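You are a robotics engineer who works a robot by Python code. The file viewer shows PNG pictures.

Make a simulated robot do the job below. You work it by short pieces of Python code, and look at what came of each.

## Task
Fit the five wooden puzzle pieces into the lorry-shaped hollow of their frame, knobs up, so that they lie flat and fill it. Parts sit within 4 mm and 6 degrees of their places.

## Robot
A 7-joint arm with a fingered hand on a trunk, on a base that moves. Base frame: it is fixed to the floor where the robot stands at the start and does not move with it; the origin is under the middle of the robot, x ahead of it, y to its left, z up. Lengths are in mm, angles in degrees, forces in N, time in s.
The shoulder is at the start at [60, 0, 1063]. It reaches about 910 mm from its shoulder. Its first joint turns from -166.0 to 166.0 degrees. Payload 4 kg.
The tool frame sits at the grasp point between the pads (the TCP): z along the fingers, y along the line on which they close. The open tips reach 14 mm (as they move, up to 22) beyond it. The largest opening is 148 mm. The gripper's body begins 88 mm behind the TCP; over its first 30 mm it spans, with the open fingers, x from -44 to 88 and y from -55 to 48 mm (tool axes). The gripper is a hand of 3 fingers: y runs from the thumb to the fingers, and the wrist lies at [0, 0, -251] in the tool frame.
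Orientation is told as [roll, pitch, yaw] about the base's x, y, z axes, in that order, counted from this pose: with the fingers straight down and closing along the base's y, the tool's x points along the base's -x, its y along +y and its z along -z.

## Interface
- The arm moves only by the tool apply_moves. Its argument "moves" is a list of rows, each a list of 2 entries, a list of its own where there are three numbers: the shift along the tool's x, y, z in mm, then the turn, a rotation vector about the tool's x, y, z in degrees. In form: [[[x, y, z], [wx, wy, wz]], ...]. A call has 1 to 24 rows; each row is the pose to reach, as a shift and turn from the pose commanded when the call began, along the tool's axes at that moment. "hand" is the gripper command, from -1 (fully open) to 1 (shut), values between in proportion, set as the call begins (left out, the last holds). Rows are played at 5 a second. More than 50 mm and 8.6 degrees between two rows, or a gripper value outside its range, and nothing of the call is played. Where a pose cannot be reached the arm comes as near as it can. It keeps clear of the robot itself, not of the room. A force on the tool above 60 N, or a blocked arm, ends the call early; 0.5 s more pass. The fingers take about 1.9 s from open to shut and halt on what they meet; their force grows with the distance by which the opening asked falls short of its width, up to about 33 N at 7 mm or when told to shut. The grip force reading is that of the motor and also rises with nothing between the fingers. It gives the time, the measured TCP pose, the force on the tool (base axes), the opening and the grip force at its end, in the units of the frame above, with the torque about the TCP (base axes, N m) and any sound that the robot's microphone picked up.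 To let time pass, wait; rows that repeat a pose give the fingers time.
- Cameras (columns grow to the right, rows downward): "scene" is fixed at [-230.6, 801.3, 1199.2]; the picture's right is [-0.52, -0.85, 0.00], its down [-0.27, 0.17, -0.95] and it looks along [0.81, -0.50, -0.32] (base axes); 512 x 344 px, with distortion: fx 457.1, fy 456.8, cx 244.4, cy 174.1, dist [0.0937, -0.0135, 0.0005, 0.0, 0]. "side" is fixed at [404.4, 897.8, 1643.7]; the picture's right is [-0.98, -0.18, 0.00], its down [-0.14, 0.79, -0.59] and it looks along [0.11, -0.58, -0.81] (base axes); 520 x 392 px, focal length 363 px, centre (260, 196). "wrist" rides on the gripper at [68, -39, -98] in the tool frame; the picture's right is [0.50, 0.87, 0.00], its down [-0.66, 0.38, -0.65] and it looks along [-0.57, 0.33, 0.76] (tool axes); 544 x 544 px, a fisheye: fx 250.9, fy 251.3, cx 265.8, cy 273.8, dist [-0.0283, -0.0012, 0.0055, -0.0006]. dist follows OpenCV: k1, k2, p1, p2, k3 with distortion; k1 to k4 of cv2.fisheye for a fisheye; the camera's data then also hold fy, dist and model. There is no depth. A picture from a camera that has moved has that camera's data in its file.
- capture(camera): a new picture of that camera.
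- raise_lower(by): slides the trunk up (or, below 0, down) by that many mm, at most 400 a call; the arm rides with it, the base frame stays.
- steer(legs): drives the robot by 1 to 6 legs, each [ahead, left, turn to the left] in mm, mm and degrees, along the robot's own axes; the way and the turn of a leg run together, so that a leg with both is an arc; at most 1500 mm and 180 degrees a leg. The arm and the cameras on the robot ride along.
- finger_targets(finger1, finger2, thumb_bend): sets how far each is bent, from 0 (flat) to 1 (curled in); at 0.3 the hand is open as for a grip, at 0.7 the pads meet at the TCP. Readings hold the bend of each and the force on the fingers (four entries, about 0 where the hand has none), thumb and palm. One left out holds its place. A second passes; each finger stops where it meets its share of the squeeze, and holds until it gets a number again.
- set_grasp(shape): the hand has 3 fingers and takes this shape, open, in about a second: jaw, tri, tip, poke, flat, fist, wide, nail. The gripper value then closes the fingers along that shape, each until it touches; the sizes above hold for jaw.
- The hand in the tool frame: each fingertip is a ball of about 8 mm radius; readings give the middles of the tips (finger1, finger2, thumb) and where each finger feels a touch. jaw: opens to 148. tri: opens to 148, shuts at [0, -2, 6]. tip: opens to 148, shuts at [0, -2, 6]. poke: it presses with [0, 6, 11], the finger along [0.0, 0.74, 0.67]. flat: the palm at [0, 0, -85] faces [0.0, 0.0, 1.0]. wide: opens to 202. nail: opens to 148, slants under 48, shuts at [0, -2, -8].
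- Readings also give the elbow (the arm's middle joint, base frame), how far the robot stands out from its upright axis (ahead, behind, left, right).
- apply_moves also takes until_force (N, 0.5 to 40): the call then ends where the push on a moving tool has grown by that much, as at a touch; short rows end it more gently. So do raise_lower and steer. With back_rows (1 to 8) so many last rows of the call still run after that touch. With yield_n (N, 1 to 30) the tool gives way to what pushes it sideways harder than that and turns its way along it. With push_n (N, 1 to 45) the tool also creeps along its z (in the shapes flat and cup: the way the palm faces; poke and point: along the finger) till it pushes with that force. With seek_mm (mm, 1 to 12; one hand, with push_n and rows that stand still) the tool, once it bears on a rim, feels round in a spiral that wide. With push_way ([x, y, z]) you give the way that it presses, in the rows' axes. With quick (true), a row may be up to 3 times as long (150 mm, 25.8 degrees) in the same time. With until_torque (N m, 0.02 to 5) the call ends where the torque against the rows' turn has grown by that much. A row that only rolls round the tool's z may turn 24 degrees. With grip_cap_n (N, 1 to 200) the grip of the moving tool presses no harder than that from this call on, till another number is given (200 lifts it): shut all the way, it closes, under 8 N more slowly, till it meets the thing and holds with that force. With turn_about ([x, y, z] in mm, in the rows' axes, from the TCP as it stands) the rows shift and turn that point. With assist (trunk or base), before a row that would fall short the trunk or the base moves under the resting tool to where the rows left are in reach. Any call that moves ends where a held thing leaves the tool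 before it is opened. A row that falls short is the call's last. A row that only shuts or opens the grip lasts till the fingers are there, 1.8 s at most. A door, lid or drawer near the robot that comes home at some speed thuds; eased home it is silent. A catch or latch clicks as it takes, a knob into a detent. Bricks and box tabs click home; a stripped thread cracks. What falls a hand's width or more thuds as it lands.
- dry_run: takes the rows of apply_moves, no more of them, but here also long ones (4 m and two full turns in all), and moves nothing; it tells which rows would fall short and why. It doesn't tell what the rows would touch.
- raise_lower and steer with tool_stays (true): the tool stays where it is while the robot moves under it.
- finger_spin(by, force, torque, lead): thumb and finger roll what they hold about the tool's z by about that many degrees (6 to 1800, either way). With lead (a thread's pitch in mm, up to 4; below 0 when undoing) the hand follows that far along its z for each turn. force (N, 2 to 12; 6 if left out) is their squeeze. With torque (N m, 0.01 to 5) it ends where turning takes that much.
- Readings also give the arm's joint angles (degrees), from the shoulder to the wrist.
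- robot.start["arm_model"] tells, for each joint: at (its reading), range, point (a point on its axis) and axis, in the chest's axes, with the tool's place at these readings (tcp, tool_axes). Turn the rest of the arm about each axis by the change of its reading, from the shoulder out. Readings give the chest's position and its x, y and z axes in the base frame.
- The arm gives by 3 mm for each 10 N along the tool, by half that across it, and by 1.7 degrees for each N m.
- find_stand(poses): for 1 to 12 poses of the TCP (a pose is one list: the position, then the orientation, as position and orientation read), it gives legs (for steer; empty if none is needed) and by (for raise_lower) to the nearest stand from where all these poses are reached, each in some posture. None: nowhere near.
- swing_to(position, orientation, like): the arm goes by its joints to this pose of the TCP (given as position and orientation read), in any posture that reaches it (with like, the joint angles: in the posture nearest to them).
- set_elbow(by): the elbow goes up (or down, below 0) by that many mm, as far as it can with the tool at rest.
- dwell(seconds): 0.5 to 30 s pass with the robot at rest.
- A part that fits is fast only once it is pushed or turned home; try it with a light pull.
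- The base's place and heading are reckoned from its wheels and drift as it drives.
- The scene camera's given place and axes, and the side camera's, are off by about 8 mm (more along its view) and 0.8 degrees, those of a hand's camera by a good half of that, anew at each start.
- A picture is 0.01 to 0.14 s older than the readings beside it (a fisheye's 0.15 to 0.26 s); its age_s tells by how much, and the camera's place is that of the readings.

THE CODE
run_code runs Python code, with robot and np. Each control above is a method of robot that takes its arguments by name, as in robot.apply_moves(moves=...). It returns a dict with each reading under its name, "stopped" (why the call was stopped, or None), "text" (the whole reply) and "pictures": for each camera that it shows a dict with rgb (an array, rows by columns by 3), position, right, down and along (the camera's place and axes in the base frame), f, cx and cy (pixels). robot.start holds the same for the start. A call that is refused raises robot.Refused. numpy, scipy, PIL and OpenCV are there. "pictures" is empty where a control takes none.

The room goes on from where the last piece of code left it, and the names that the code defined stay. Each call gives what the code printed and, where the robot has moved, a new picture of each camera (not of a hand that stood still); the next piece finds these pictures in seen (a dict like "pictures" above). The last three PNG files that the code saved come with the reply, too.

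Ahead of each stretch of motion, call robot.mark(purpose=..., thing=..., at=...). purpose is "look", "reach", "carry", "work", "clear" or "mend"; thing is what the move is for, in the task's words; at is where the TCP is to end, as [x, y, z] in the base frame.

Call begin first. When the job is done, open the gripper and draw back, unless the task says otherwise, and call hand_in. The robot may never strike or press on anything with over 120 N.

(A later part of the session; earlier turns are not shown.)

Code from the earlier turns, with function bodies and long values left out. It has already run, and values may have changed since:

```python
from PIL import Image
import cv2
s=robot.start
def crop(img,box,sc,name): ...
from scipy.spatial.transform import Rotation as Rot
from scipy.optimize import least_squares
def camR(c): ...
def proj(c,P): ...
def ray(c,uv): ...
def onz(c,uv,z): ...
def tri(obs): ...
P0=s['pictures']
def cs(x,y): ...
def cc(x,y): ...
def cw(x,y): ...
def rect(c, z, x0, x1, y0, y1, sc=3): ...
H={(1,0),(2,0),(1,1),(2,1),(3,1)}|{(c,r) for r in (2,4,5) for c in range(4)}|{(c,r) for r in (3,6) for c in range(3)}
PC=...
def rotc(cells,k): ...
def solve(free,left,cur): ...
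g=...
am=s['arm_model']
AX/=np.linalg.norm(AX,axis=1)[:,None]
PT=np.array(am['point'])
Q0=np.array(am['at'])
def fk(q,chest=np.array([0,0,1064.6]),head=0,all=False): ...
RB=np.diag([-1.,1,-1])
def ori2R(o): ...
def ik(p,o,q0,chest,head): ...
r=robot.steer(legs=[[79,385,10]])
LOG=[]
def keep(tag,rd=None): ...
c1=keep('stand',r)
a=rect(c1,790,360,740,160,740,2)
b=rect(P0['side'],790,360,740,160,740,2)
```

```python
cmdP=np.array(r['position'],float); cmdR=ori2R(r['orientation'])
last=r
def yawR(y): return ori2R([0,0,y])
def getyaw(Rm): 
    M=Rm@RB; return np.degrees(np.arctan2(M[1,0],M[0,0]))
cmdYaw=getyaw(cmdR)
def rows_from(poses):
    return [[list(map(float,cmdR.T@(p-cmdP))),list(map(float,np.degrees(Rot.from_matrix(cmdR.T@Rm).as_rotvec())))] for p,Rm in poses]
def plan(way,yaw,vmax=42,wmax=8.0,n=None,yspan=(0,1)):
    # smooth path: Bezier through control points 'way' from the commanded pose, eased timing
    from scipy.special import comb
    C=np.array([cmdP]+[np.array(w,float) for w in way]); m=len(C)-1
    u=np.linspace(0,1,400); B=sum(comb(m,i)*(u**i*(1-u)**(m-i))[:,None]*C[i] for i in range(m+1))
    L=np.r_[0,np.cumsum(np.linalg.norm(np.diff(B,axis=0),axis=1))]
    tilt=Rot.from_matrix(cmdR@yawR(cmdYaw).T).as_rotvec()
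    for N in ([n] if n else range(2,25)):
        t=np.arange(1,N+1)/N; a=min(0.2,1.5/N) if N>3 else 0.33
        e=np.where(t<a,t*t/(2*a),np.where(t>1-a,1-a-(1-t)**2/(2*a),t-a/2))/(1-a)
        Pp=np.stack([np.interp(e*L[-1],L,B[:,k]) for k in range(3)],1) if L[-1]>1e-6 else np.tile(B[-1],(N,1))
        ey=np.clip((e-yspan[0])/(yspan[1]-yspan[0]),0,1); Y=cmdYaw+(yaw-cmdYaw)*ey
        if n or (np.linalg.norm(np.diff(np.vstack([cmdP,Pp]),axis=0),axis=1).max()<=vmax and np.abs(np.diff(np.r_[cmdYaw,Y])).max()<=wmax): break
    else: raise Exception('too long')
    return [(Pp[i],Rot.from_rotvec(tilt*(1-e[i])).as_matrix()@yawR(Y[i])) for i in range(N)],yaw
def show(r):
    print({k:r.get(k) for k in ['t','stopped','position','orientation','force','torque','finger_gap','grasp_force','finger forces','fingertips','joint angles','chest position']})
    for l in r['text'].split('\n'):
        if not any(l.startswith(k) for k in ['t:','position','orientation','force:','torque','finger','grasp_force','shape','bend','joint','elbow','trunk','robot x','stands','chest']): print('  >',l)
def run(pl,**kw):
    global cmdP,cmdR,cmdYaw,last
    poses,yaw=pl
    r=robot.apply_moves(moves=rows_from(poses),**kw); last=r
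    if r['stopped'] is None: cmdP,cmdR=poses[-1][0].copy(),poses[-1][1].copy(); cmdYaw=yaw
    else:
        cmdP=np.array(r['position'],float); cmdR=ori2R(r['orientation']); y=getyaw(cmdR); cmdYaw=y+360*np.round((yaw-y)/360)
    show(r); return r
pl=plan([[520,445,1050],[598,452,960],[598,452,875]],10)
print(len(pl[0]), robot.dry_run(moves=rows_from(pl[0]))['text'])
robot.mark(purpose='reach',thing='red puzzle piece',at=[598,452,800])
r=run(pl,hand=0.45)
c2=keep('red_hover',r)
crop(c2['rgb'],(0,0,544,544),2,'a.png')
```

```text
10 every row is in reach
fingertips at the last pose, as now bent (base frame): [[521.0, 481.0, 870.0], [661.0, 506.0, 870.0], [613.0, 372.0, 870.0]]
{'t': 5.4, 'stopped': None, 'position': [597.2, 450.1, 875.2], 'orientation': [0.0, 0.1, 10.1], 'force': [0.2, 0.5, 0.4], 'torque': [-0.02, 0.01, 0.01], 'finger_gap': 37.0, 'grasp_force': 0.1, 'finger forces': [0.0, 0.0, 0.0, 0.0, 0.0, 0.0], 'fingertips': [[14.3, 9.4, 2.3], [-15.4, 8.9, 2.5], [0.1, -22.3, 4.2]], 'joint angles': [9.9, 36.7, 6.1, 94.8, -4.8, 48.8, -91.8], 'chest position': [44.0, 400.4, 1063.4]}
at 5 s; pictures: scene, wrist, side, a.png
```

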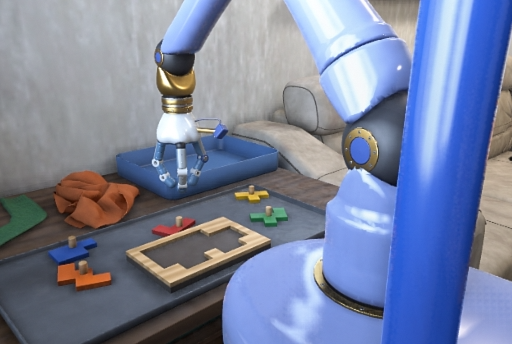

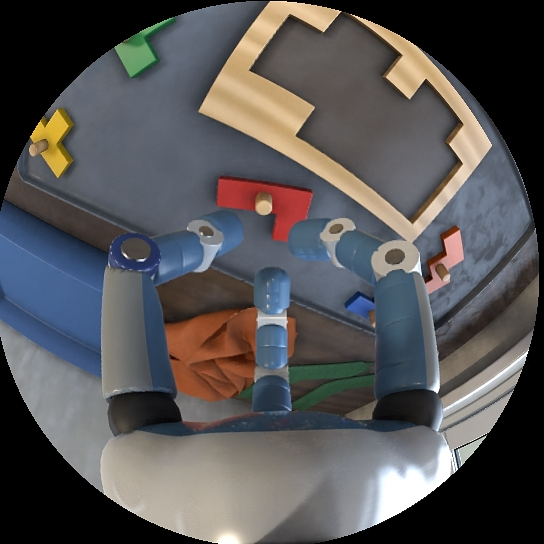

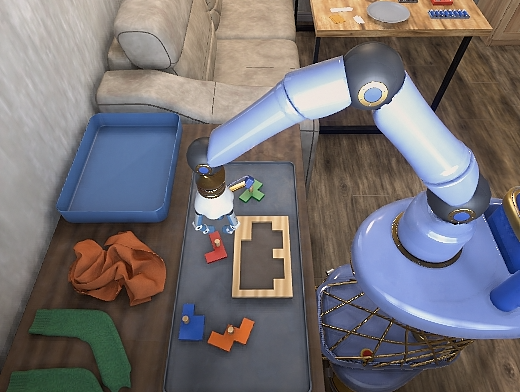

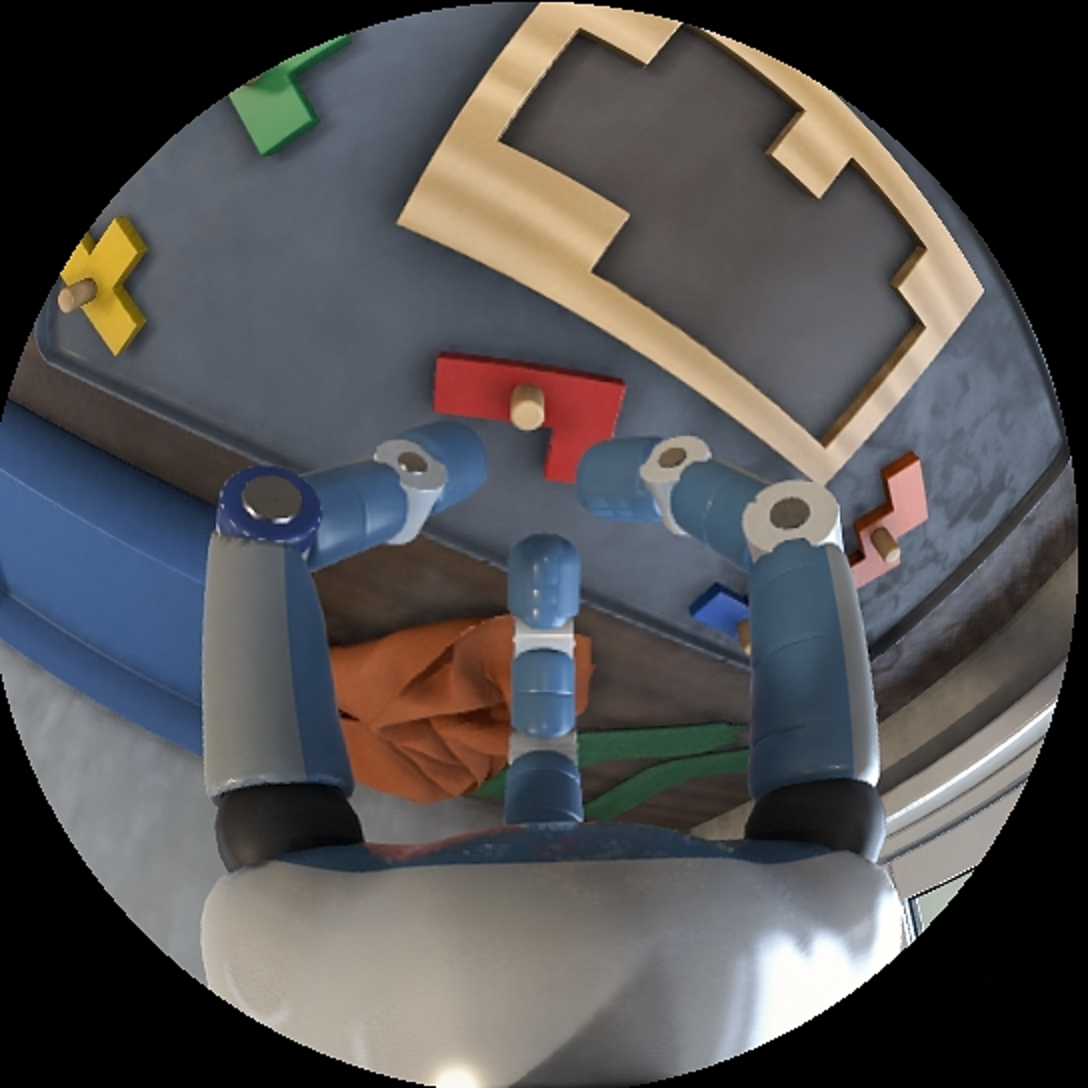

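```python
from scipy.ndimage import map_coordinates, gaussian_filter1d
def outline(cells,off=(0,0)):
    # ccw polygon in local cell units X=-c, Y=r
    S={(-(c),r) for c,r in cells}; E={}
    for x,y in S:
        for (dx,dy),(p,q) in {(0,-1):((-.5,-.5),(.5,-.5)),(1,0):((.5,-.5),(.5,.5)),(0,1):((.5,.5),(-.5,.5)),(-1,0):((-.5,.5),(-.5,-.5))}.items():
            if (x+dx,y+dy) not in S: E[(x+p[0],y+p[1])]=(x+q[0],y+q[1])
    p=min(E); V=[p]
    while E[V[-1]]!=p: V.append(E[V[-1]])
    V=np.array(V); k=[i for i in range(len(V)) if np.abs((V[i]-V[i-1])-(V[(i+1)%len(V)]-V[i])).sum()>0]
    return V[k]+np.array(off)
OUT={n:outline(c) for n,c in PC.items()}; OUT['hollow']=outline(H,(1.5,-3)); OUT['outer']=np.array([[-2,-3.5],[2,-3.5],[2,3.5],[-2,3.5]])
def grow(V,a,g):
    d1=V-np.roll(V,1,0); d2=np.roll(V,-1,0)-V
    n=lambda d:np.stack([d[:,1],-d[:,0]],1)/np.linalg.norm(d,axis=1)[:,None]
    return V*a+g*(n(d1)+n(d2))
def R2(y): y=np.radians(y); return np.array([[np.cos(y),-np.sin(y)],[np.sin(y),np.cos(y)]])
G=dict(a=27.5,gh=0.3,go=18.,gp=-0.5,zf=790.,zp=781.,th=9.,kh=20.,kr=6.5,
       c0=0.,c1=0.,c2=0.,c3=0.,c4=0.,c5=0.,fx=481.,fy=468.,fw=10.,
       red_x=597.,red_y=455.,red_w=31.,green_x=545.,green_y=267.,green_w=-29.,yellow_x=676.,yellow_y=228.,yellow_w=-27.,blue_x=620.,blue_y=658.,blue_w=7.,orange_x=513.,orange_y=662.,orange_w=-17.)
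def camc(c,G,i=None):
    Rm=camR(c); d=dict(c); w=np.array([G['c3'],G['c4'],G['c5']]); t=np.array([G['c0'],G['c1'],G['c2']])
    R1=Rot.from_rotvec(np.radians(w)).as_matrix()@Rm; p=c['position']+Rm.T@t
    if i is not None and f'i{i}_0' in G:
        e=np.array([G[f'i{i}_{k}'] for k in range(6)]); p=p+e[:3]; R1=R1@Rot.from_rotvec(np.radians(e[3:])).as_matrix()
    d['right'],d['down'],d['along']=R1; d['position']=p; return d
def verts(G,n,key=None,dz=0):
    if n in('hollow','outer'):
        V=grow(OUT[n],G['a'],G['gh' if n=='hollow' else 'go']); k=key or 'f'; V=V@R2(G[k+'w']).T+[G[k+'x'],G[k+'y']]
        return np.c_[V,np.full(len(V),G['zf']+dz)]
    k=key or n; V=grow(OUT[n],G['a'],G['gp']); V=np.c_[V,np.full(len(V),dz)]
    return V@pieceR(G,k).T+[G[k+'_x'],G[k+'_y'],G.get(k+'_z',G['zp'])]
def pieceR(G,k): return Rot.from_euler('zxy',[G[k+'_w'],G.get(k+'_rx',0),G.get(k+'_ry',0)],degrees=True).as_matrix()
def draw(c,G,objs,name,box=(0,0,544,544),sc=2,i=None,pts=None):
    cc_=camc(c,G,i) if c.get('model')=='fisheye' else c
    im=np.array(Image.fromarray(c['rgb']).crop(box).resize(((box[2]-box[0])*sc,(box[3]-box[1])*sc),Image.BICUBIC))
    T=lambda uv:((uv-box[:2]+.5)*sc-.5)
    for o in objs:
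        n,key=o if isinstance(o,tuple) else (o,None)
        V=verts(G,n,key); Pp=np.vstack([np.linspace(V[j],V[(j+1)%len(V)],12) for j in range(len(V))])
        cv2.polylines(im,[np.round(T(proj(cc_,Pp))*16).astype(np.int32)],True,(0,255,255),1,cv2.LINE_AA,4)
        if n in PC:
            k=key or n; t=np.linspace(0,6.29,24); K=np.c_[G['kr']*np.cos(t),G['kr']*np.sin(t),np.full(24,G['kh'])]@pieceR(G,k).T+[G[k+'_x'],G[k+'_y'],G.get(k+'_z',G['zp'])]
            cv2.polylines(im,[np.round(T(proj(cc_,K))*16).astype(np.int32)],True,(255,0,255),1,cv2.LINE_AA,4)
    if pts is not None:
        for p in T(np.array(pts)): cv2.circle(im,tuple(np.round(p*16).astype(int)),16,(255,255,0),-1,cv2.LINE_AA,4)
    Image.fromarray(im).save(name)
# hand-picked corners for a first fit
w1=lambda x,y:np.array([80+(x+.5)/4-.5,90+(y+.5)/4-.5]); w2=lambda x,y:np.array([(x+.5)/2-.5,(y+.5)/2-.5])
obs=[(0,'outer',w1(409,431)),(0,'outer',w1(543,150)),(0,'outer',w1(1005,408)),(0,'outer',w1(830,633)),(0,'hollow',w1(587,417)),(0,'hollow',w1(820,588)),(0,'hollow',w1(705,344)),(0,'hollow',w1(482,364)),
(0,'red',w1(451,575)),(0,'red',w1(606,640)),(0,'red',w1(556,636)),(0,'green',w1(164,249)),(0,'green',w1(186,288)),(0,'green',w1(292,352)),(0,'orange',w1(925,760)),(0,'orange',w1(1027,659)),(0,'orange',w1(1005,715)),(0,'blue',w1(850,824)),(0,'blue',w1(902,770)),(0,'blue',w1(738,772)),
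(1,'outer',w2(397,222)),(1,'outer',w2(984,291)),(1,'outer',w2(829,485)),(1,'hollow',w2(630,214)),(1,'hollow',w2(592,272)),(1,'hollow',w2(499,140)),(1,'hollow',w2(824,447)),(1,'hollow',w2(821,198)),(1,'hollow',w2(647,65)),
(1,'red',w2(433,412)),(1,'red',w2(546,480)),(1,'red',w2(550,428)),(1,'yellow',w2(116,356)),(1,'yellow',w2(139,322)),(1,'yellow',w2(116,217)),(1,'green',w2(266,154))]
PRI={'c0':4,'c1':4,'c2':4,'c3':.45,'c4':.45,'c5':.45}
def fitG(G,free,fun,pri={},loss='soft_l1',fs=0.5):
    def f(x):
        g=dict(G); g.update(zip(free,x))
        return np.r_[fun(g),[ (g[k]-(v[0] if isinstance(v,tuple) else 0))/(v[1] if isinstance(v,tuple) else v) for k,v in pri.items() if k in free]]
    res=least_squares(f,[G[k] for k in free],x_scale='jac'); g=dict(G); g.update(zip(free,map(float,res.x)))
    try: sd=dict(zip(free,np.sqrt(np.diag(np.linalg.inv(res.jac.T@res.jac)))))
    except: sd={}
    return g,sd,res
idx=[]
for i,n,uv in obs:
    V=verts(G,n); Pw=onz(LOG[i]['cam'],uv,V[0,2])[0]; j=np.argmin(np.linalg.norm(V-Pw,axis=1)); idx.append(j)
def fun(g): return np.concatenate([(proj(camc(LOG[i]['cam'],g),verts(g,n)[j])[0]-uv)/0.5 for (i,n,uv),j in zip(obs,idx)])
free=[k for k in G if k not in('th','kh','kr','gp','gh')]
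G,sd,res=fitG(G,free,fun,PRI)
print({k:(round(G[k],2),round(sd.get(k,0),2)) for k in G}); print(res.fun*0.5)
ALL=['hollow','outer']+list(PC)
draw(c2,G,ALL,'a.png'); draw(c1,G,ALL,'b.png',(80,90,370,320),4)
```

```text
{'a': (27.89, np.float64(0.1)), 'gh': (0.3, 0), 'go': (17.15, np.float64(0.24)), 'gp': (-0.5, 0), 'zf': (781.04, np.float64(4.07)), 'zp': (765.98, np.float64(4.24)), 'th': (9.0, 0), 'kh': (20.0, 0), 'kr': (6.5, 0), 'c0': (0.01, np.float64(4.0)), 'c1': (0.01, np.float64(4.0)), 'c2': (-0.01, np.float64(4.0)), 'c3': (-0.57, np.float64(0.12)), 'c4': (0.05, np.float64(0.07)), 'c5': (0.19, np.float64(0.25)), 'fx': (480.59, np.float64(4.03)), 'fy': (466.35, np.float64(4.09)), 'fw': (10.3, np.float64(0.23)), 'red_x': (605.14, np.float64(4.05)), 'red_y': (454.91, np.float64(4.06)), 'red_w': (31.5, np.float64(0.59)), 'green_x': (550.14, np.float64(4.11)), 'green_y': (260.22, np.float64(4.16)), 'green_w': (-24.42, np.float64(0.77)), 'yellow_x': (684.02, np.float64(4.22)), 'yellow_y': (220.42, np.float64(4.17)), 'yellow_w': (-20.61, np.float64(0.79)), 'blue_x': (627.42, np.float64(4.42)), 'blue_y': (664.32, np.float64(4.3)), 'blue_w': (8.02, np.float64(1.1)), 'orange_x': (518.24, np.float64(4.38)), 'orange_y': (671.32, np.float64(4.44)), 'orange_w': (-12.28, np.float64(1.24))}
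[ 0.25  0.24 -0.25 -0.02 -0.17 -0.89  0.33 -0.23  0.43  0.09  0.29  1.34  0.08 -0.44 -1.    0.41  0.38  0.38 -0.3  -0.43 -0.3  -0.91 -0.04 -0.07  1.35  0.66
 -0.36 -0.58 -0.02 -0.21 -0.21  0.14  0.23  0.04 -0.07  0.31  0.66 -0.17 -0.57 -0.02  0.79  0.32 -0.28 -0.93 -2.71  1.11  1.15 -0.38  0.13 -0.49 -0.69 -0.19
  1.51  0.32 -0.68  0.35  0.21 -0.35 -0.35  0.65 -1.33 -0.49  1.72  0.22  0.54 -0.65 -0.26  0.81 -0.25 -0.25 -0.39 -0.06  0.    0.   -0.   -0.63  0.06  0.21]
at 5 s; pictures: a.png, b.png
```

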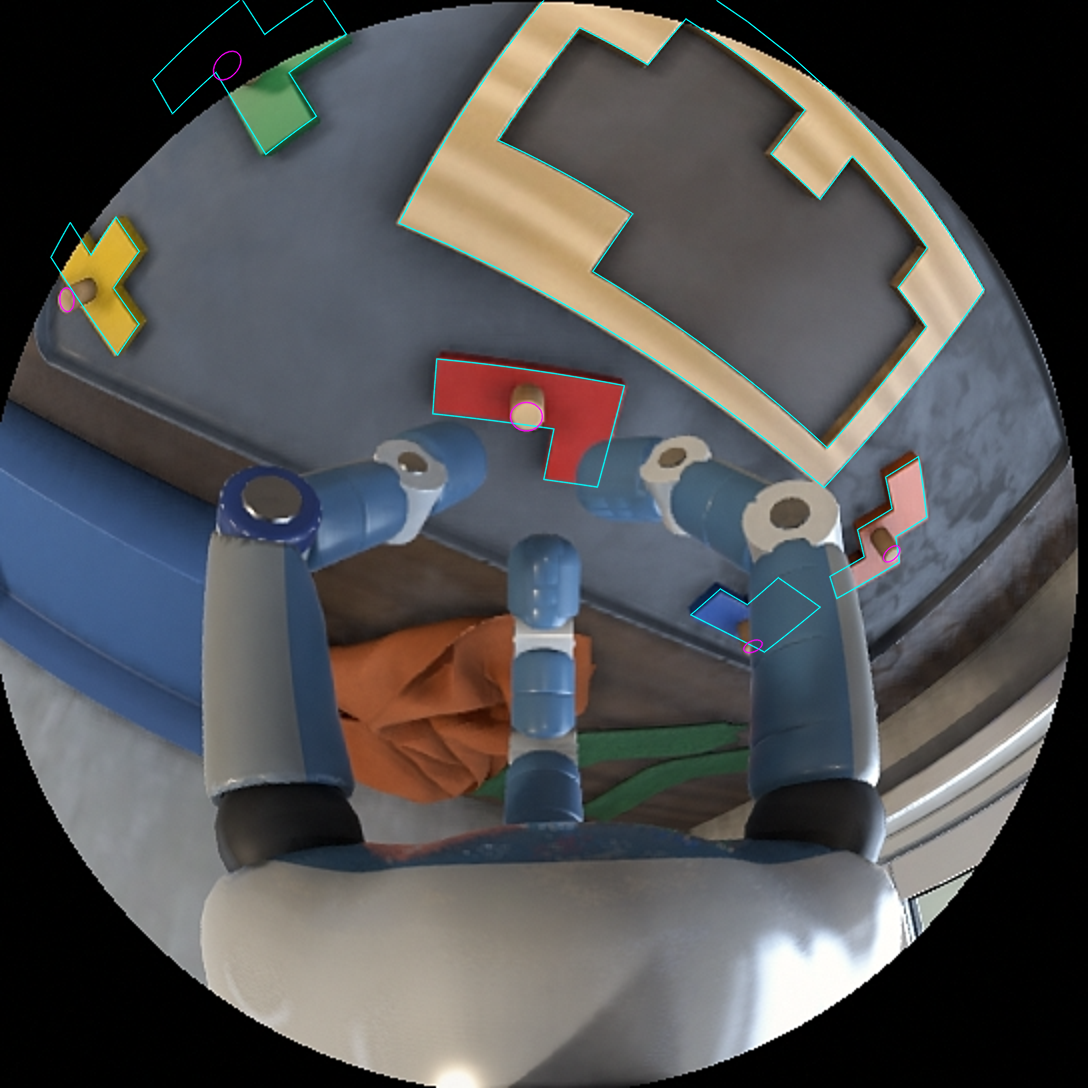

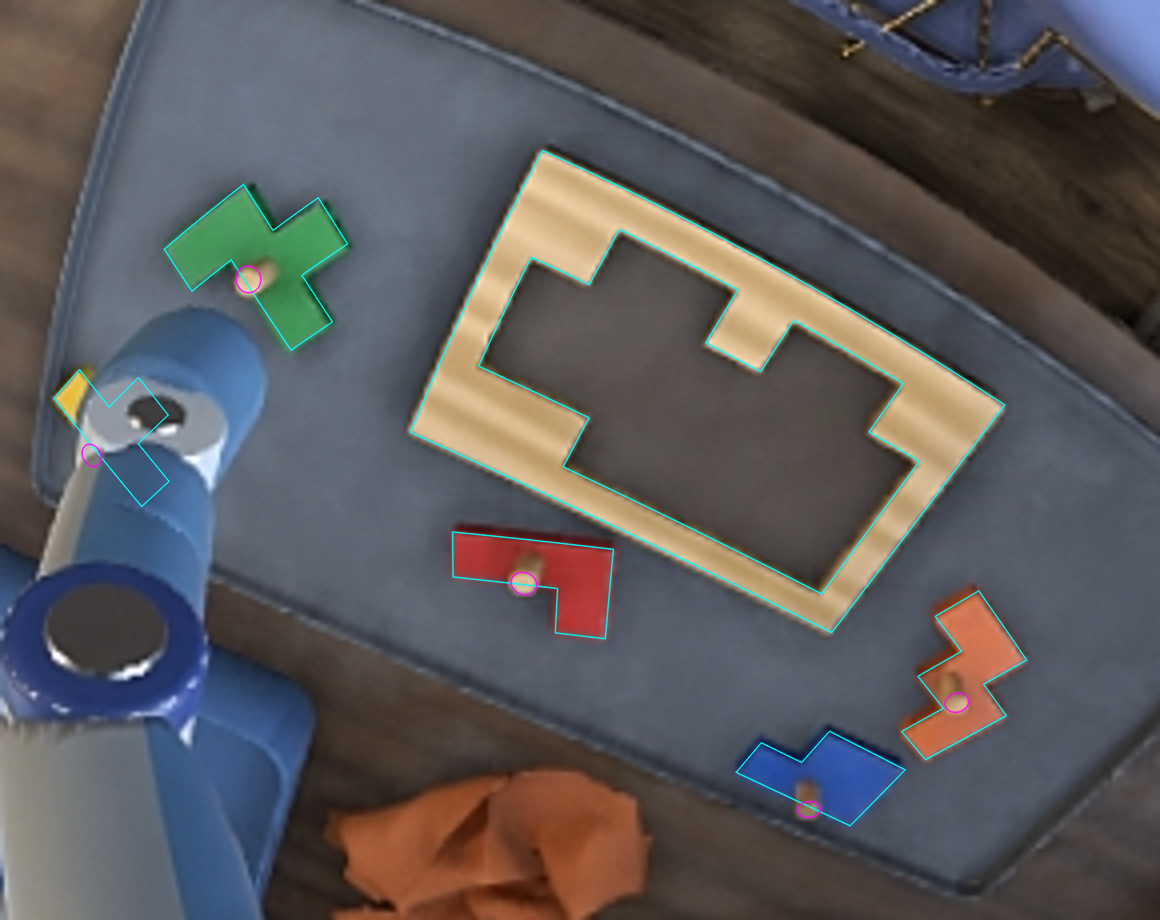

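```python
def toolpose(rd): return np.array(rd['position'],float),ori2R(rd['orientation'])
def tipcirc(c,rd,G,rad=8):
    p,Rm=toolpose(rd); cc_=camc(c,G); out=[]
    for t in rd['fingertips']:
        Pw=p+Rm@np.array(t); d=Pw-cc_['position']; D=np.linalg.norm(d); d/=D
        e1=np.cross(d,[0,0,1.]); e1/=np.linalg.norm(e1); e2=np.cross(d,e1); a=np.linspace(0,6.283,40); al=np.arcsin(rad/D)
        out.append(proj(cc_,cc_['position']+100*(np.cos(al)*d+np.sin(al)*(np.cos(a)[:,None]*e1+np.sin(a)[:,None]*e2))))
    return out
def tipview(k,G,rad=8,sc=8,w=32):
    c,rd=LOG[k]['cam'],LOG[k]['rd']; ims=[]
    for cv in tipcirc(c,rd,G,rad):
        m=np.round(cv.mean(0)).astype(int); box=(m[0]-w,m[1]-w,m[0]+w,m[1]+w)
        im=np.array(Image.fromarray(c['rgb']).crop(box).resize((2*w*sc,2*w*sc),Image.BICUBIC))
        cv2.polylines(im,[np.round(((cv-box[:2]+.5)*sc-.5)*16).astype(np.int32)],True,(255,255,0),1,cv2.LINE_AA,4); ims.append(im); print(box)
    return np.hstack(ims)
Image.fromarray(np.vstack([tipview(0,G),tipview(1,G)])).save('a.png')
for e in LOG:
    p,Rm=toolpose(e['rd']); print(Rm.T@(e['cam']['position']-p), (camR(e['cam'])@Rm).ravel())
```

```text
(np.int64(381), np.int64(159), np.int64(445), np.int64(223))
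(np.int64(234), np.int64(313), np.int64(298), np.int64(377))
(np.int64(89), np.int64(156), np.int64(153), np.int64(220))
(np.int64(262), np.int64(221), np.int64(326), np.int64(285))
(np.int64(231), np.int64(258), np.int64(295), np.int64(322))
(np.int64(192), np.int64(212), np.int64(256), np.int64(276))
[ 64.56 -37.97 -98.3 ] [ 0.5   0.87  0.   -0.66  0.38 -0.65 -0.57  0.33  0.76]
[ 68.63 -38.19 -97.18] [ 0.5   0.86  0.   -0.65  0.38 -0.65 -0.57  0.33  0.76]
at 5 s; pictures: a.png
```

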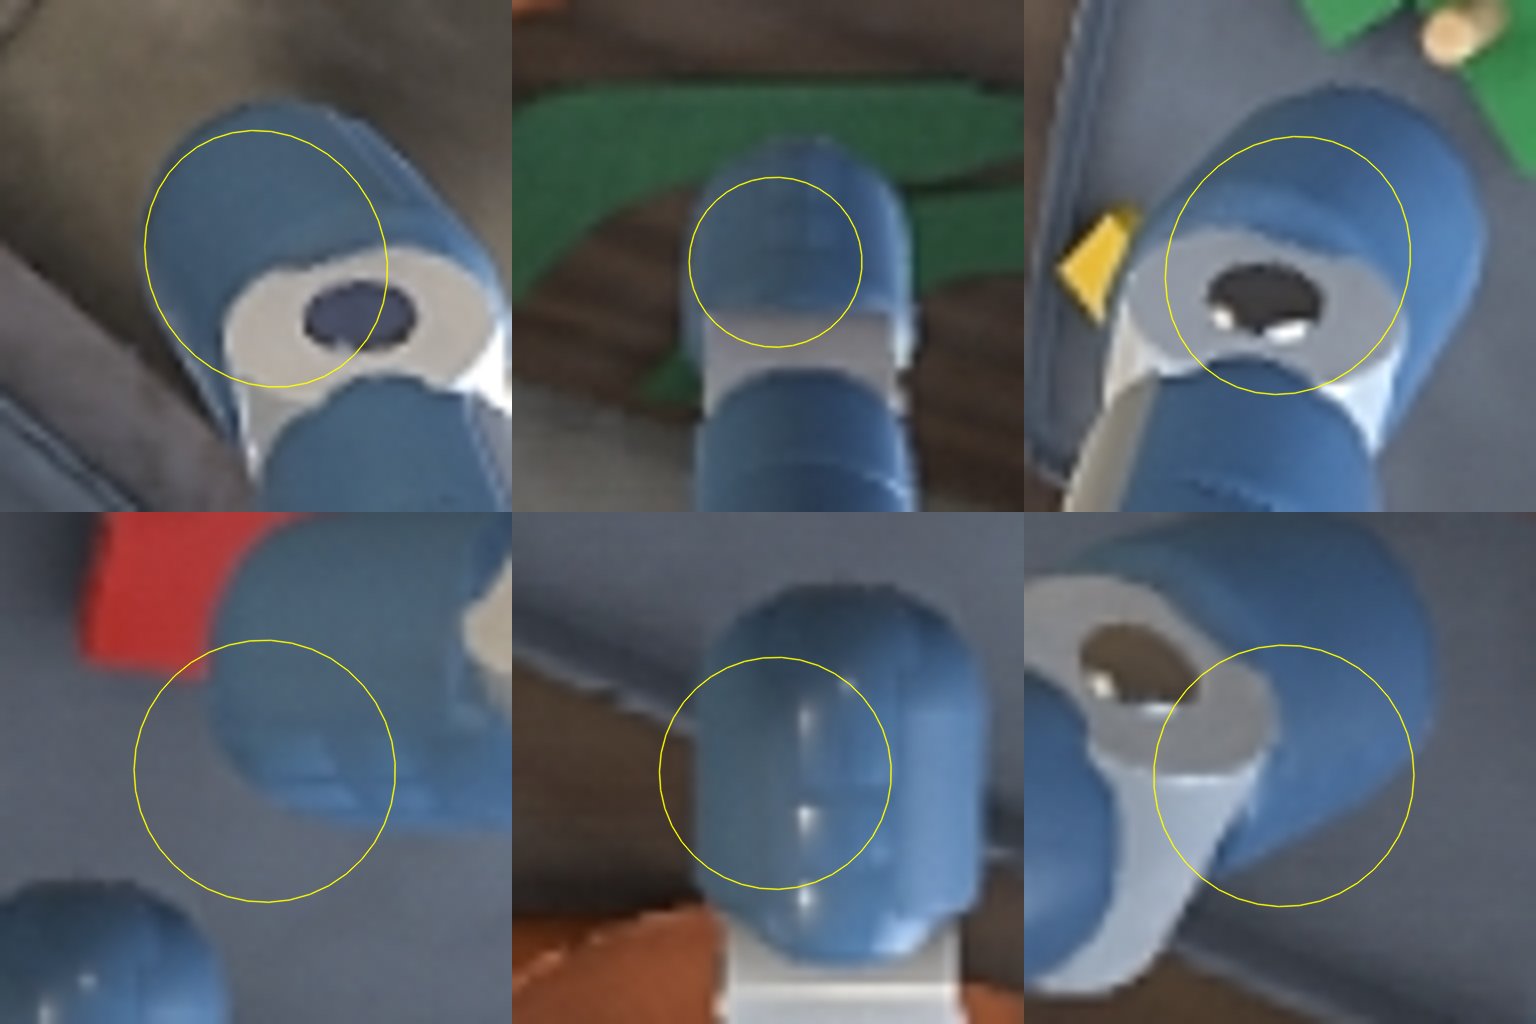

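```python
p,Rm=toolpose(s); MT=Rm.T@(P0['wrist']['position']-p); MR=camR(P0['wrist'])@Rm
print(MT,MR)
def tool_of(c):
    Rm=camR(c).T@MR; return c['position']-Rm@MT,Rm
def R2ori(Rm): return Rot.from_matrix(Rm@RB).as_euler('xyz',degrees=True)
for e in LOG:
    p,Rm=tool_of(e['cam']); print(p,R2ori(Rm))
x=robot.capture(camera='wrist'); print(x['text'],x['taken'])
p,Rm=tool_of(x['pictures']['wrist']); print(p,R2ori(Rm))
d=robot.dry_run(moves=[[[0,0,0],[0,0,0]]]); print(d)
print(np.abs(x['pictures']['wrist']['rgb'].astype(float)-c2['rgb']).mean())
```

```text
[ 66.17 -37.6  -97.48] [[ 0.5   0.87  0.  ]
 [-0.66  0.38 -0.65]
 [-0.57  0.33  0.76]]
[ 400.49  424.73 1102.33] [-0.06  0.04 10.23]
[594.8  449.28 874.94] [ 0.01  0.07 10.26]
taken 
[594.8  449.28 874.94] [ 0.01  0.07 10.26]
{'stopped': None, 'text': 'every row is in reach\nfingertips at the last pose, as now bent (base frame): [[582.0, 459.0, 873.0], [612.0, 464.0, 873.0], [602.0, 430.0, 872.0]]', 'every row is in reach': '', 'fingertips at the last pose, as now bent (base frame)': [[582.0, 459.0, 873.0], [612.0, 464.0, 873.0], [602.0, 430.0, 872.0]], 'pictures': {}}
4.071108843353518
at 5 s; pictures: scene, wrist, side
```

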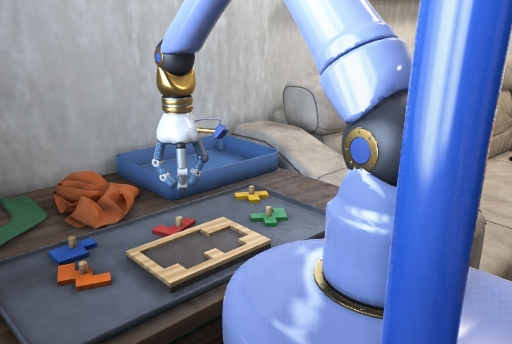

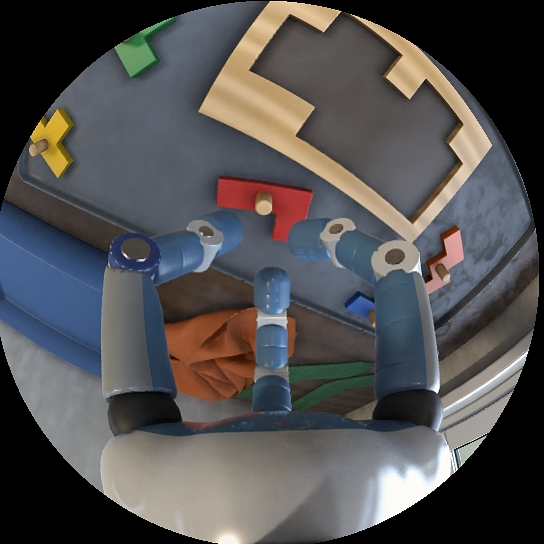

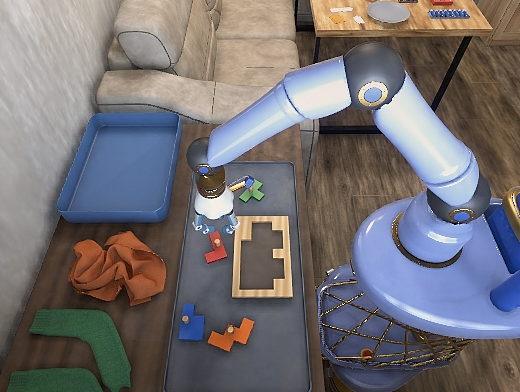

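```python
print(r['pictures']['wrist']['position'],c2['position'])
for e in LOG+[dict(rd=s,cam=P0['wrist'])]:
    rd=e['rd']; ch=np.array(rd['chest position']); hd=np.degrees(np.arctan2(rd['chest axes'][0][1],rd['chest axes'][0][0]))
    pf,Rf=fk(np.array(rd['joint angles']),ch,hd); Rm=camR(e['cam']).T@MR
    print('read',rd['position'],'fk',pf,R2ori(Rf),'cam',e['cam']['position']-Rm@np.array([68,-39,-98.]))
MT=np.array([67.7,-39.1,-98.])
arcs={(0,0):((381,159),[(145,235),(160,170),(205,120),(270,101),(330,115)]),(0,1):((234,313),[(188,200),(225,160),(285,138),(345,150),(390,205)]),(0,2):((89,156),[(236,115),(320,87),(385,105),(440,160),(461,230)]),
(1,0):((262,221),[(300,5),(245,50),(213,120),(212,190),(250,270)]),(1,1):((231,258),[(190,160),(235,105),(330,72),(400,85),(455,140),(475,195)]),(1,2):((192,212),[(340,10),(395,80),(415,140),(405,210),(370,270)])}
ctool=dict(c1); ctool['position']=MT; ctool['right'],ctool['down'],ctool['along']=MR
def tipres(g):
    cc_=camc(ctool,g); out=[]
    for (k,j),(b,pts) in arcs.items():
        uv=np.array(b)+(np.array(pts)+.5)/8-.5; d=ray(cc_,uv); t=np.array(LOG[k]['rd']['fingertips'][j])-cc_['position']
        out.append(np.linalg.norm(np.cross(d,t),axis=1)-g['tr'])
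    return np.concatenate(out)/0.5
G['tr']=9.5
g,sd,res=fitG(G,['c0','c1','c2','tr'],tipres,PRI); print({k:(round(g[k],2),round(sd[k],2)) for k in sd},res.fun*.5)
g,sd,res=fitG(G,['c0','c1','c2','c3','c4','c5','tr'],tipres,PRI); print({k:(round(g[k],2),round(sd[k],2)) for k in sd},res.fun*.5)
```

```text
Traceback (most recent call last):
  File "code13", line 2, in <module>
    print(r['pictures']['wrist']['position'],c2['position'])
          ~~~~~~~~~~~~~^^^^^^^^^
KeyError: 'wrist'
at 5 s; pictures: none, as the robot has not moved
```

```python
for e in LOG+[dict(rd=s,cam=P0['wrist'])]:
    rd=e['rd']; ch=np.array(rd['chest position']); hd=np.degrees(np.arctan2(rd['chest axes'][0][1],rd['chest axes'][0][0]))
    pf,Rf=fk(np.array(rd['joint angles']),ch,hd); Rm=camR(e['cam']).T@MR
    print('read',rd['position'],'fk',pf,R2ori(Rf),'cam',e['cam']['position']-Rm@np.array([68,-39,-98.]))
MT=np.array([67.7,-39.1,-98.])
arcs={(0,0):((381,159),[(145,235),(160,170),(205,120),(270,101),(330,115)]),(0,1):((234,313),[(188,200),(225,160),(285,138),(345,150),(390,205)]),(0,2):((89,156),[(236,115),(320,87),(385,105),(440,160),(461,230)]),
(1,0):((262,221),[(300,5),(245,50),(213,120),(212,190),(250,270)]),(1,1):((231,258),[(190,160),(235,105),(330,72),(400,85),(455,140),(475,195)]),(1,2):((192,212),[(340,10),(395,80),(415,140),(405,210),(370,270)])}
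ctool=dict(c1); ctool['position']=MT; ctool['right'],ctool['down'],ctool['along']=MR
def tipres(g):
    cc_=camc(ctool,g); out=[]
    for (k,j),(b,pts) in arcs.items():
        uv=np.array(b)+(np.array(pts)+.5)/8-.5; d=ray(cc_,uv); t=np.array(LOG[k]['rd']['fingertips'][j])-cc_['position']
        out.append(np.linalg.norm(np.cross(d,t),axis=1)-g['tr'])
    return np.concatenate(out)/0.5
G['tr']=9.5
g,sd,res=fitG(G,['c0','c1','c2','tr'],tipres,PRI); print({k:(round(g[k],2),round(sd[k],2)) for k in sd},res.fun*.5)
g,sd,res=fitG(G,['c0','c1','c2','c3','c4','c5','tr'],tipres,PRI); print({k:(round(g[k],2),round(sd[k],2)) for k in sd},res.fun*.5)
```

```text
read [399.0, 424.8, 1101.6] fk [ 399.38  425.83 1102.28] [ 0.01  0.05 10.18] cam [ 402.05  426.44 1101.81]
read [597.2, 450.1, 875.2] fk [597.84 452.28 875.22] [ 0.04  0.05 10.18] cam [596.35 450.99 874.43]
read [354.1, -39.2, 1102.2] fk [ 353.87  -38.6  1103.58] [ 0.01  0.05 -0.04] cam [ 355.93  -37.8  1101.68]
{'c0': (-2.63, np.float64(0.13)), 'c1': (5.73, np.float64(0.19)), 'c2': (0.33, np.float64(0.38)), 'tr': (8.27, np.float64(0.12))} [ 0.51 -0.27 -0.72 -0.61 -0.14  1.35  0.19 -0.14  0.48  1.36  0.47  0.31  0.33  0.87  1.74  1.14 -0.   -0.79 -0.69  0.39  0.94 -0.8  -1.67 -0.5   1.01  2.36
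  0.98 -1.85 -2.73 -2.52 -0.95 -0.33  0.72  0.04]
{'c0': (-1.24, np.float64(0.79)), 'c1': (5.41, np.float64(0.56)), 'c2': (0.33, np.float64(0.38)), 'c3': (-0.44, np.float64(0.23)), 'c4': (0.58, np.float64(0.31)), 'c5': (0.59, np.float64(0.18)), 'tr': (8.28, np.float64(0.12))} [ 0.77  0.11 -0.34 -0.4  -0.15  1.26  0.06 -0.26  0.42  1.39  0.47  0.16  0.09  0.64  1.59  1.21 -0.01 -0.9  -0.87  0.19  0.8  -0.92 -1.66 -0.42  1.12  2.47
  0.92 -1.83 -2.64 -2.4  -0.85 -0.16  0.68  0.04 -0.49  0.64  0.66]
at 5 s; pictures: none, as the robot has not moved
```

```python
sc_=robot.capture(camera='scene')['pictures']['scene']; sd_=robot.capture(camera='side')['pictures']['side']
def avg(cam,n=8):
    cs_=[robot.capture(camera=cam)['pictures'][cam] for _ in range(n)]; c=dict(cs_[-1]); c['rgbf']=np.mean([x['rgb'] for x in cs_],0); c['rgb']=np.clip(c['rgbf']+.5,0,255).astype(np.uint8); return c
sc1=avg('scene'); sd1=avg('side'); c2a=avg('wrist')
crop(sc1['rgb'],(135,130,235,250),9,'a.png'); crop(sd1['rgb'],(180,190,260,280),11,'b.png'); crop(c2a['rgb'],(170,160,370,340),6,'c.png')
```

```text
at 5 s; pictures: a.png, b.png, c.png
```

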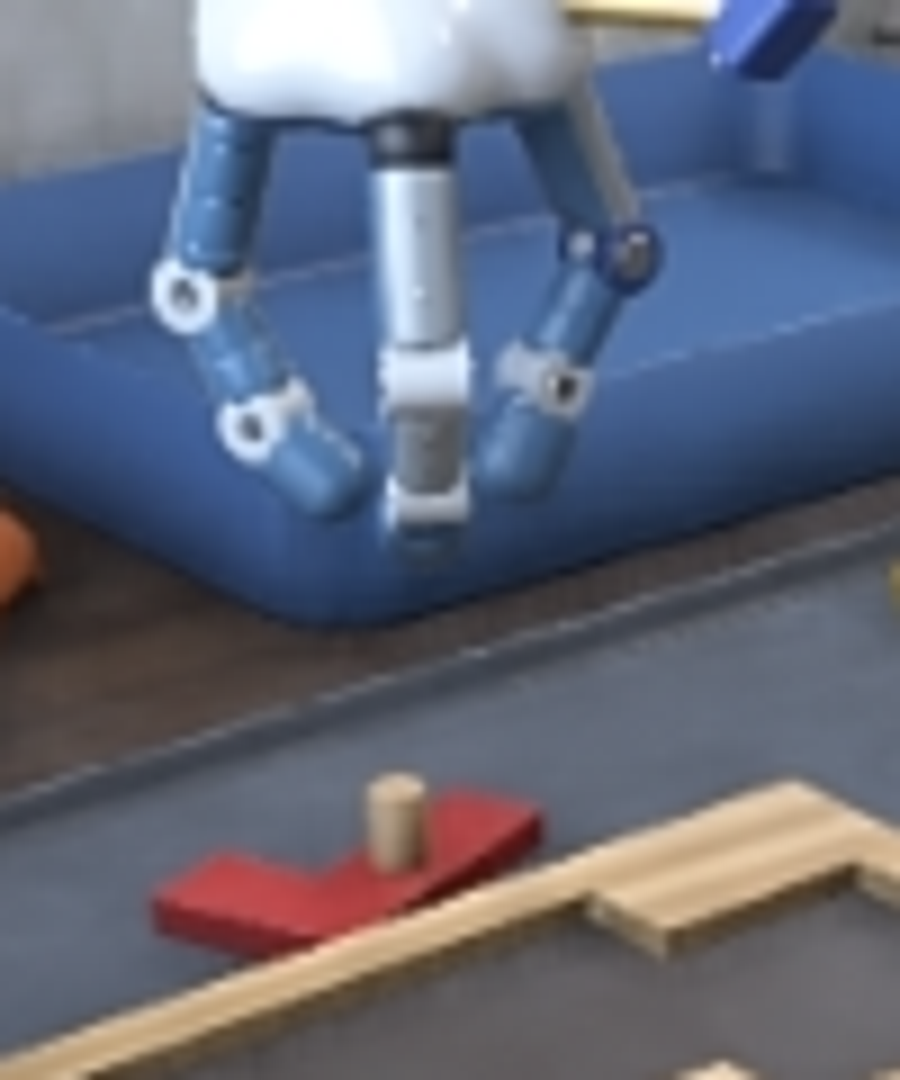

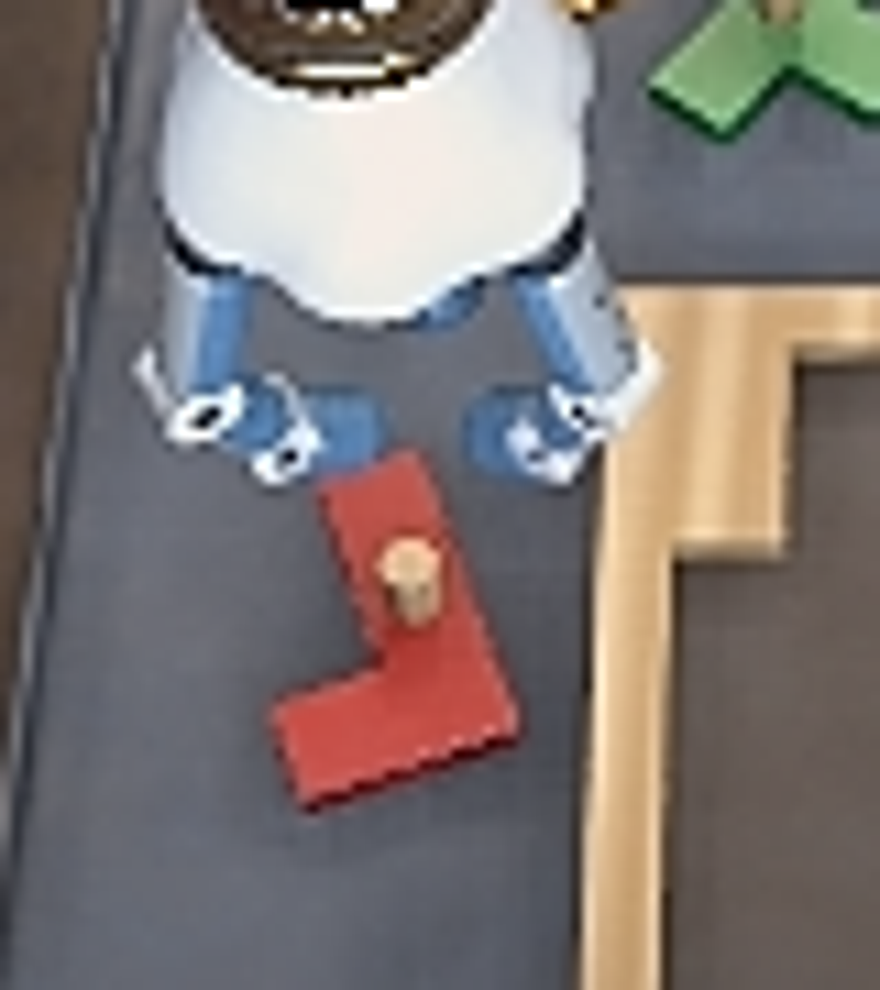

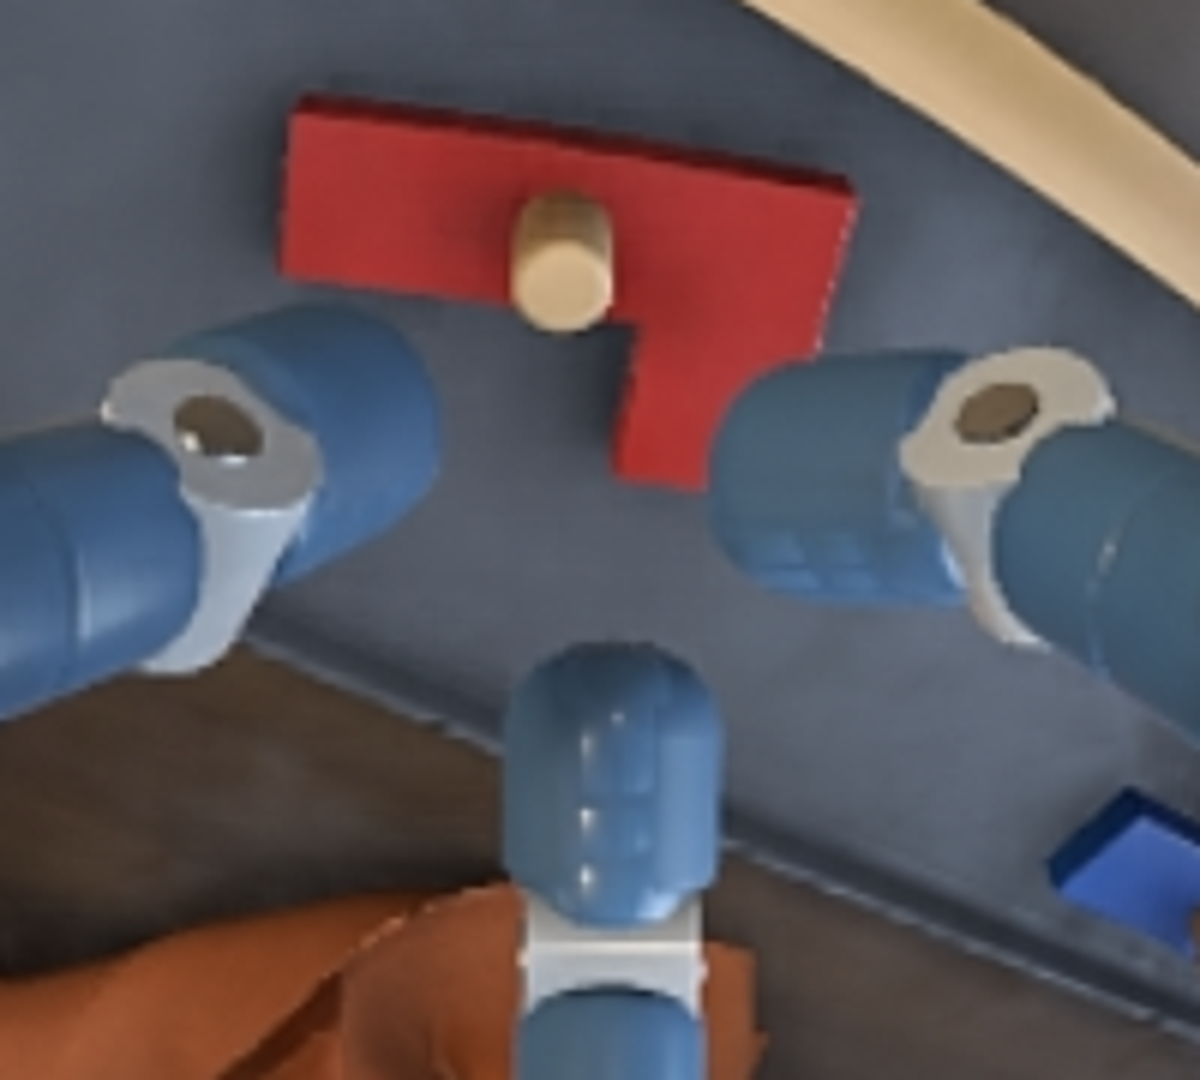

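```python
a_=lambda x,y:np.array([135+(x+.5)/9-.5,130+(y+.5)/9-.5]); b_=lambda x,y:np.array([180+(x+.5)/11-.5,190+(y+.5)/11-.5])
f2=tri([(sc1,a_(325,480)),(sd1,b_(345,432))]); f1=tri([(sc1,a_(428,530)),(sd1,b_(505,435))]); kt=tri([(sc1,a_(396,785)),(sd1,b_(410,565))])
print(f2,f1,kt); mid=(f1[0]+f2[0])/2; print(kt[0]-mid, '-> knob top',kt[0]-mid+np.array([597,461.5,872.6]))
LOG[1]['cam']=c2a
def lum(x): return x@np.array([.3,.59,.11])
def isobj(n,C):
    R_,G_,B_=C[...,0],C[...,1],C[...,2]
    if n in('hollow','outer'): return (R_>135)&(R_>B_+25)&(G_>B_+10)&(G_>0.68*R_)
    if n=='red': return (R_>1.45*G_)&(R_>60)&(np.abs(G_-B_)<0.13*R_)
    if n=='orange': return (R_>1.25*G_)&(R_>90)&(G_>B_)
    if n=='green': return (G_>1.15*R_)&(G_>1.1*B_)
    if n=='yellow': return (R_>1.6*B_)&(G_>1.4*B_)&(R_>100)
    if n=='blue': return (B_>1.5*G_)&(B_>1.6*R_)
def sample(img,uv): return np.stack([map_coordinates(img[...,k],[uv[...,1],uv[...,0]],order=3,mode='nearest',prefilter=False) for k in range(3)],-1)
def detect(c,G,n,key=None,i=None,rng=3.,step=2.0,mask=None,minc=14):
    # top-face edge points: returns (edge index, fraction, measured pixel, image normal)
    from scipy.ndimage import spline_filter
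    if 'spl' not in c: im=c.get('rgbf',c['rgb'].astype(float)); c['spl']=np.stack([spline_filter(im[...,k],3) for k in range(3)],-1)
    cc_=camc(c,G,i) if c.get('model')=='fisheye' else c
    V=verts(G,n,key); out=[]; ss=np.arange(-rng-3,rng+3.01,0.25); sg=-1 if n=='hollow' else 1
    for j in range(len(V)):
        A,B=V[j],V[(j+1)%len(V)]; L=np.linalg.norm(B-A); d=(B-A)/L; no=sg*np.array([d[1],-d[0],0])
        pl_=np.linalg.norm(np.diff(proj(cc_,[A,B]),axis=0)); mg=max(2.,3.5*L/max(pl_,1)); st=max(step,2.*L/max(pl_,1))
        if L<2*mg+1: continue
        for t in np.linspace(mg,L-mg,max(2,int((L-2*mg)/st)+1)):
            Pw=A+d*t; u,u2,u3,u4=proj(cc_,[Pw,Pw+d*.5,Pw+no*.5,Pw-[0,0,6.]]); tg=u2-u; tg/=np.linalg.norm(tg); nn=np.array([tg[1],-tg[0]]); nn*=np.sign(nn@(u3-u))
            if c.get('model')=='fisheye' and np.hypot(u[0]-270,u[1]-272)>255: continue
            if mask is not None and mask[int(np.clip(u[1],0,543)),int(np.clip(u[0],0,543))]: continue
            side=(u4-u)@nn   # >0: the side wall shows, this many px per 6 mm
            if 0.35<side<2.2: continue
            pr=np.mean([sample(c['spl'],u+tg*o+ss[:,None]*nn) for o in(-.7,0,.7)],0)
            gr=np.gradient(pr,ss,axis=0)
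            m=np.linalg.norm(gr,axis=1) if side<=0.35 and n in PC else -lum(gr)*1.7
            if side>0.35 and n in PC: m=-(gr@(pr[np.argmin(np.abs(ss+2))]/np.linalg.norm(pr[np.argmin(np.abs(ss+2))])))
            w=m*np.exp(-(ss/rng)**2/2)*(np.abs(ss)<=rng); k=np.argmax(w)
            while 0<k<len(ss)-1 and (m[k+1]>m[k] or m[k-1]>m[k]): k+=1 if m[k+1]>m[k] else -1
            if abs(ss[k])>rng or m[k]<minc: continue
            kk=slice(k-4,k+5); ww=np.maximum(m[kk]-0.45*m[k],0); s0=(ww*ss[kk]).sum()/ww.sum()
            ci=pr[k-8]; co=pr[min(k+10,len(ss)-1)]
            if not isobj(n,ci): continue
            if co[2]>co[0]+32 and n!='blue' and not(co[2]>1.5*co[1]): continue  # finger in front
            out.append((j,t/L,u+nn*s0,nn,side))
    return dict(n=n,key=key,i=i,c=c,j=np.array([o[0] for o in out],int),t=np.array([o[1] for o in out]),uv=np.array([o[2] for o in out]).reshape(-1,2),nn=np.array([o[3] for o in out]).reshape(-1,2),side=np.array([o[4] for o in out]))
def eres(g,D):
    if len(D['j'])==0: return np.zeros(0)
    c=D['c']; cc_=camc(c,g,D['i']) if c.get('model')=='fisheye' else c
    V=verts(g,D['n'],D['key']); Pw=V[D['j']]*(1-D['t'][:,None])+V[(D['j']+1)%len(V)]*D['t'][:,None]
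    return ((proj(cc_,Pw)-D['uv'])*D['nn']).sum(1)+g.get('bias',0)
def rob(x,s=0.35): z=x/s; return np.sign(z)*np.sqrt(2*np.log1p(z*z/2)*1.0)*0.7
G.update(c0=-2.,c1=4.5,c2=0.3)
pri=dict(PRI); pri.update(c0=(-2.,1.5),c1=(4.5,2.),c2=(0.3,2.))
G,sd,res=fitG(G,free,fun,pri)
for i in range(2):
    for k in range(6): G[f'i{i}_{k}']=0.; pri[f'i{i}_{k}']=1.0 if k<3 else 0.12
free2=free+['gp','gh']+[f'i{i}_{k}' for i in range(2) for k in range(6)]
for it,rng in enumerate([3,2,1.5]):
    DS=[detect(LOG[i]['cam'],G,n,i=i,rng=rng) for i in range(2) for n in ALL]
    G,sd,res=fitG(G,free2,lambda g:np.concatenate([rob(eres(g,D)) for D in DS]),pri)
print({k:(round(G[k],2),round(float(sd.get(k,0)),2)) for k in G})
for D in DS: e=eres(G,D); print(D['i'],D['n'],len(e),e.mean().round(2) if len(e) else '',e.std().round(2) if len(e) else '')
draw(c2a,G,ALL,'a.png',(0,0,544,344),3,i=1,pts=np.vstack([D['uv'] for D in DS if D['i']==1]))
```

```text
(array([603.64, 466.98, 884.6 ]), [array([-0.6,  0.4]), array([ 0.2, -0.6])]) (array([569.3 , 458.13, 880.9 ]), [array([-1.1,  0.6]), array([ 0.4, -0.9])]) (array([599.06, 455.81, 807.77]), [array([-0.9,  0.5]), array([ 0.3, -0.8])])
[ 12.58  -6.75 -74.98] -> knob top [609.58 454.75 797.62]
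{'a': (27.87, 0.14), 'gh': (0.53, 0.05), 'go': (17.65, 0.13), 'gp': (-0.63, 0.08), 'zf': (784.53, 2.6), 'zp': (772.37, 2.69), 'th': (9.0, 0.0), 'kh': (20.0, 0.0), 'kr': (6.5, 0.0), 'c0': (-2.0, 1.5), 'c1': (4.5, 2.0), 'c2': (0.3, 2.0), 'c3': (-0.11, 0.11), 'c4': (0.22, 0.22), 'c5': (0.08, 0.27), 'fx': (487.79, 2.06), 'fy': (468.31, 1.97), 'fw': (9.85, 0.34), 'red_x': (610.4, 2.21), 'red_y': (456.16, 2.11), 'red_w': (30.75, 0.38), 'green_x': (555.52, 2.22), 'green_y': (263.47, 2.1), 'green_w': (-26.91, 0.55), 'yellow_x': (688.69, 2.6), 'yellow_y': (222.61, 2.58), 'yellow_w': (-22.02, 0.9), 'blue_x': (634.79, 2.82), 'blue_y': (666.37, 2.63), 'blue_w': (8.52, 0.87), 'orange_x': (525.86, 2.64), 'orange_y': (673.18, 2.55), 'orange_w': (-12.0, 0.54), 'tr': (9.5, 0.0), 'i0_0': (-0.81, 0.9), 'i0_1': (-0.23, 0.9), 'i0_2': (-0.73, 0.92), 'i0_3': (0.0, 0.1), 'i0_4': (-0.02, 0.1), 'i0_5': (-0.04, 0.09), 'i1_0': (0.81, 0.9), 'i1_1': (0.23, 0.9), 'i1_2': (0.73, 0.92), 'i1_3': (0.01, 0.1), 'i1_4': (0.03, 0.1), 'i1_5': (0.05, 0.09)}
0 hollow 67 -0.07 0.13
0 outer 124 -0.06 0.12
0 yellow 4 0.02 0.03
0 green 34 0.04 0.11
0 red 24 -0.12 0.29
0 blue 16 0.01 0.15
0 orange 17 0.13 0.09
1 hollow 148 0.01 0.09
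1 outer 215 0.03 0.12
1 yellow 21 -0.06 0.07
1 green 6 0.01 0.02
1 red 85 -0.02 0.17
1 blue 22 -0.02 0.15
1 orange 45 0.06 0.09
at 5 s; pictures: a.png
```

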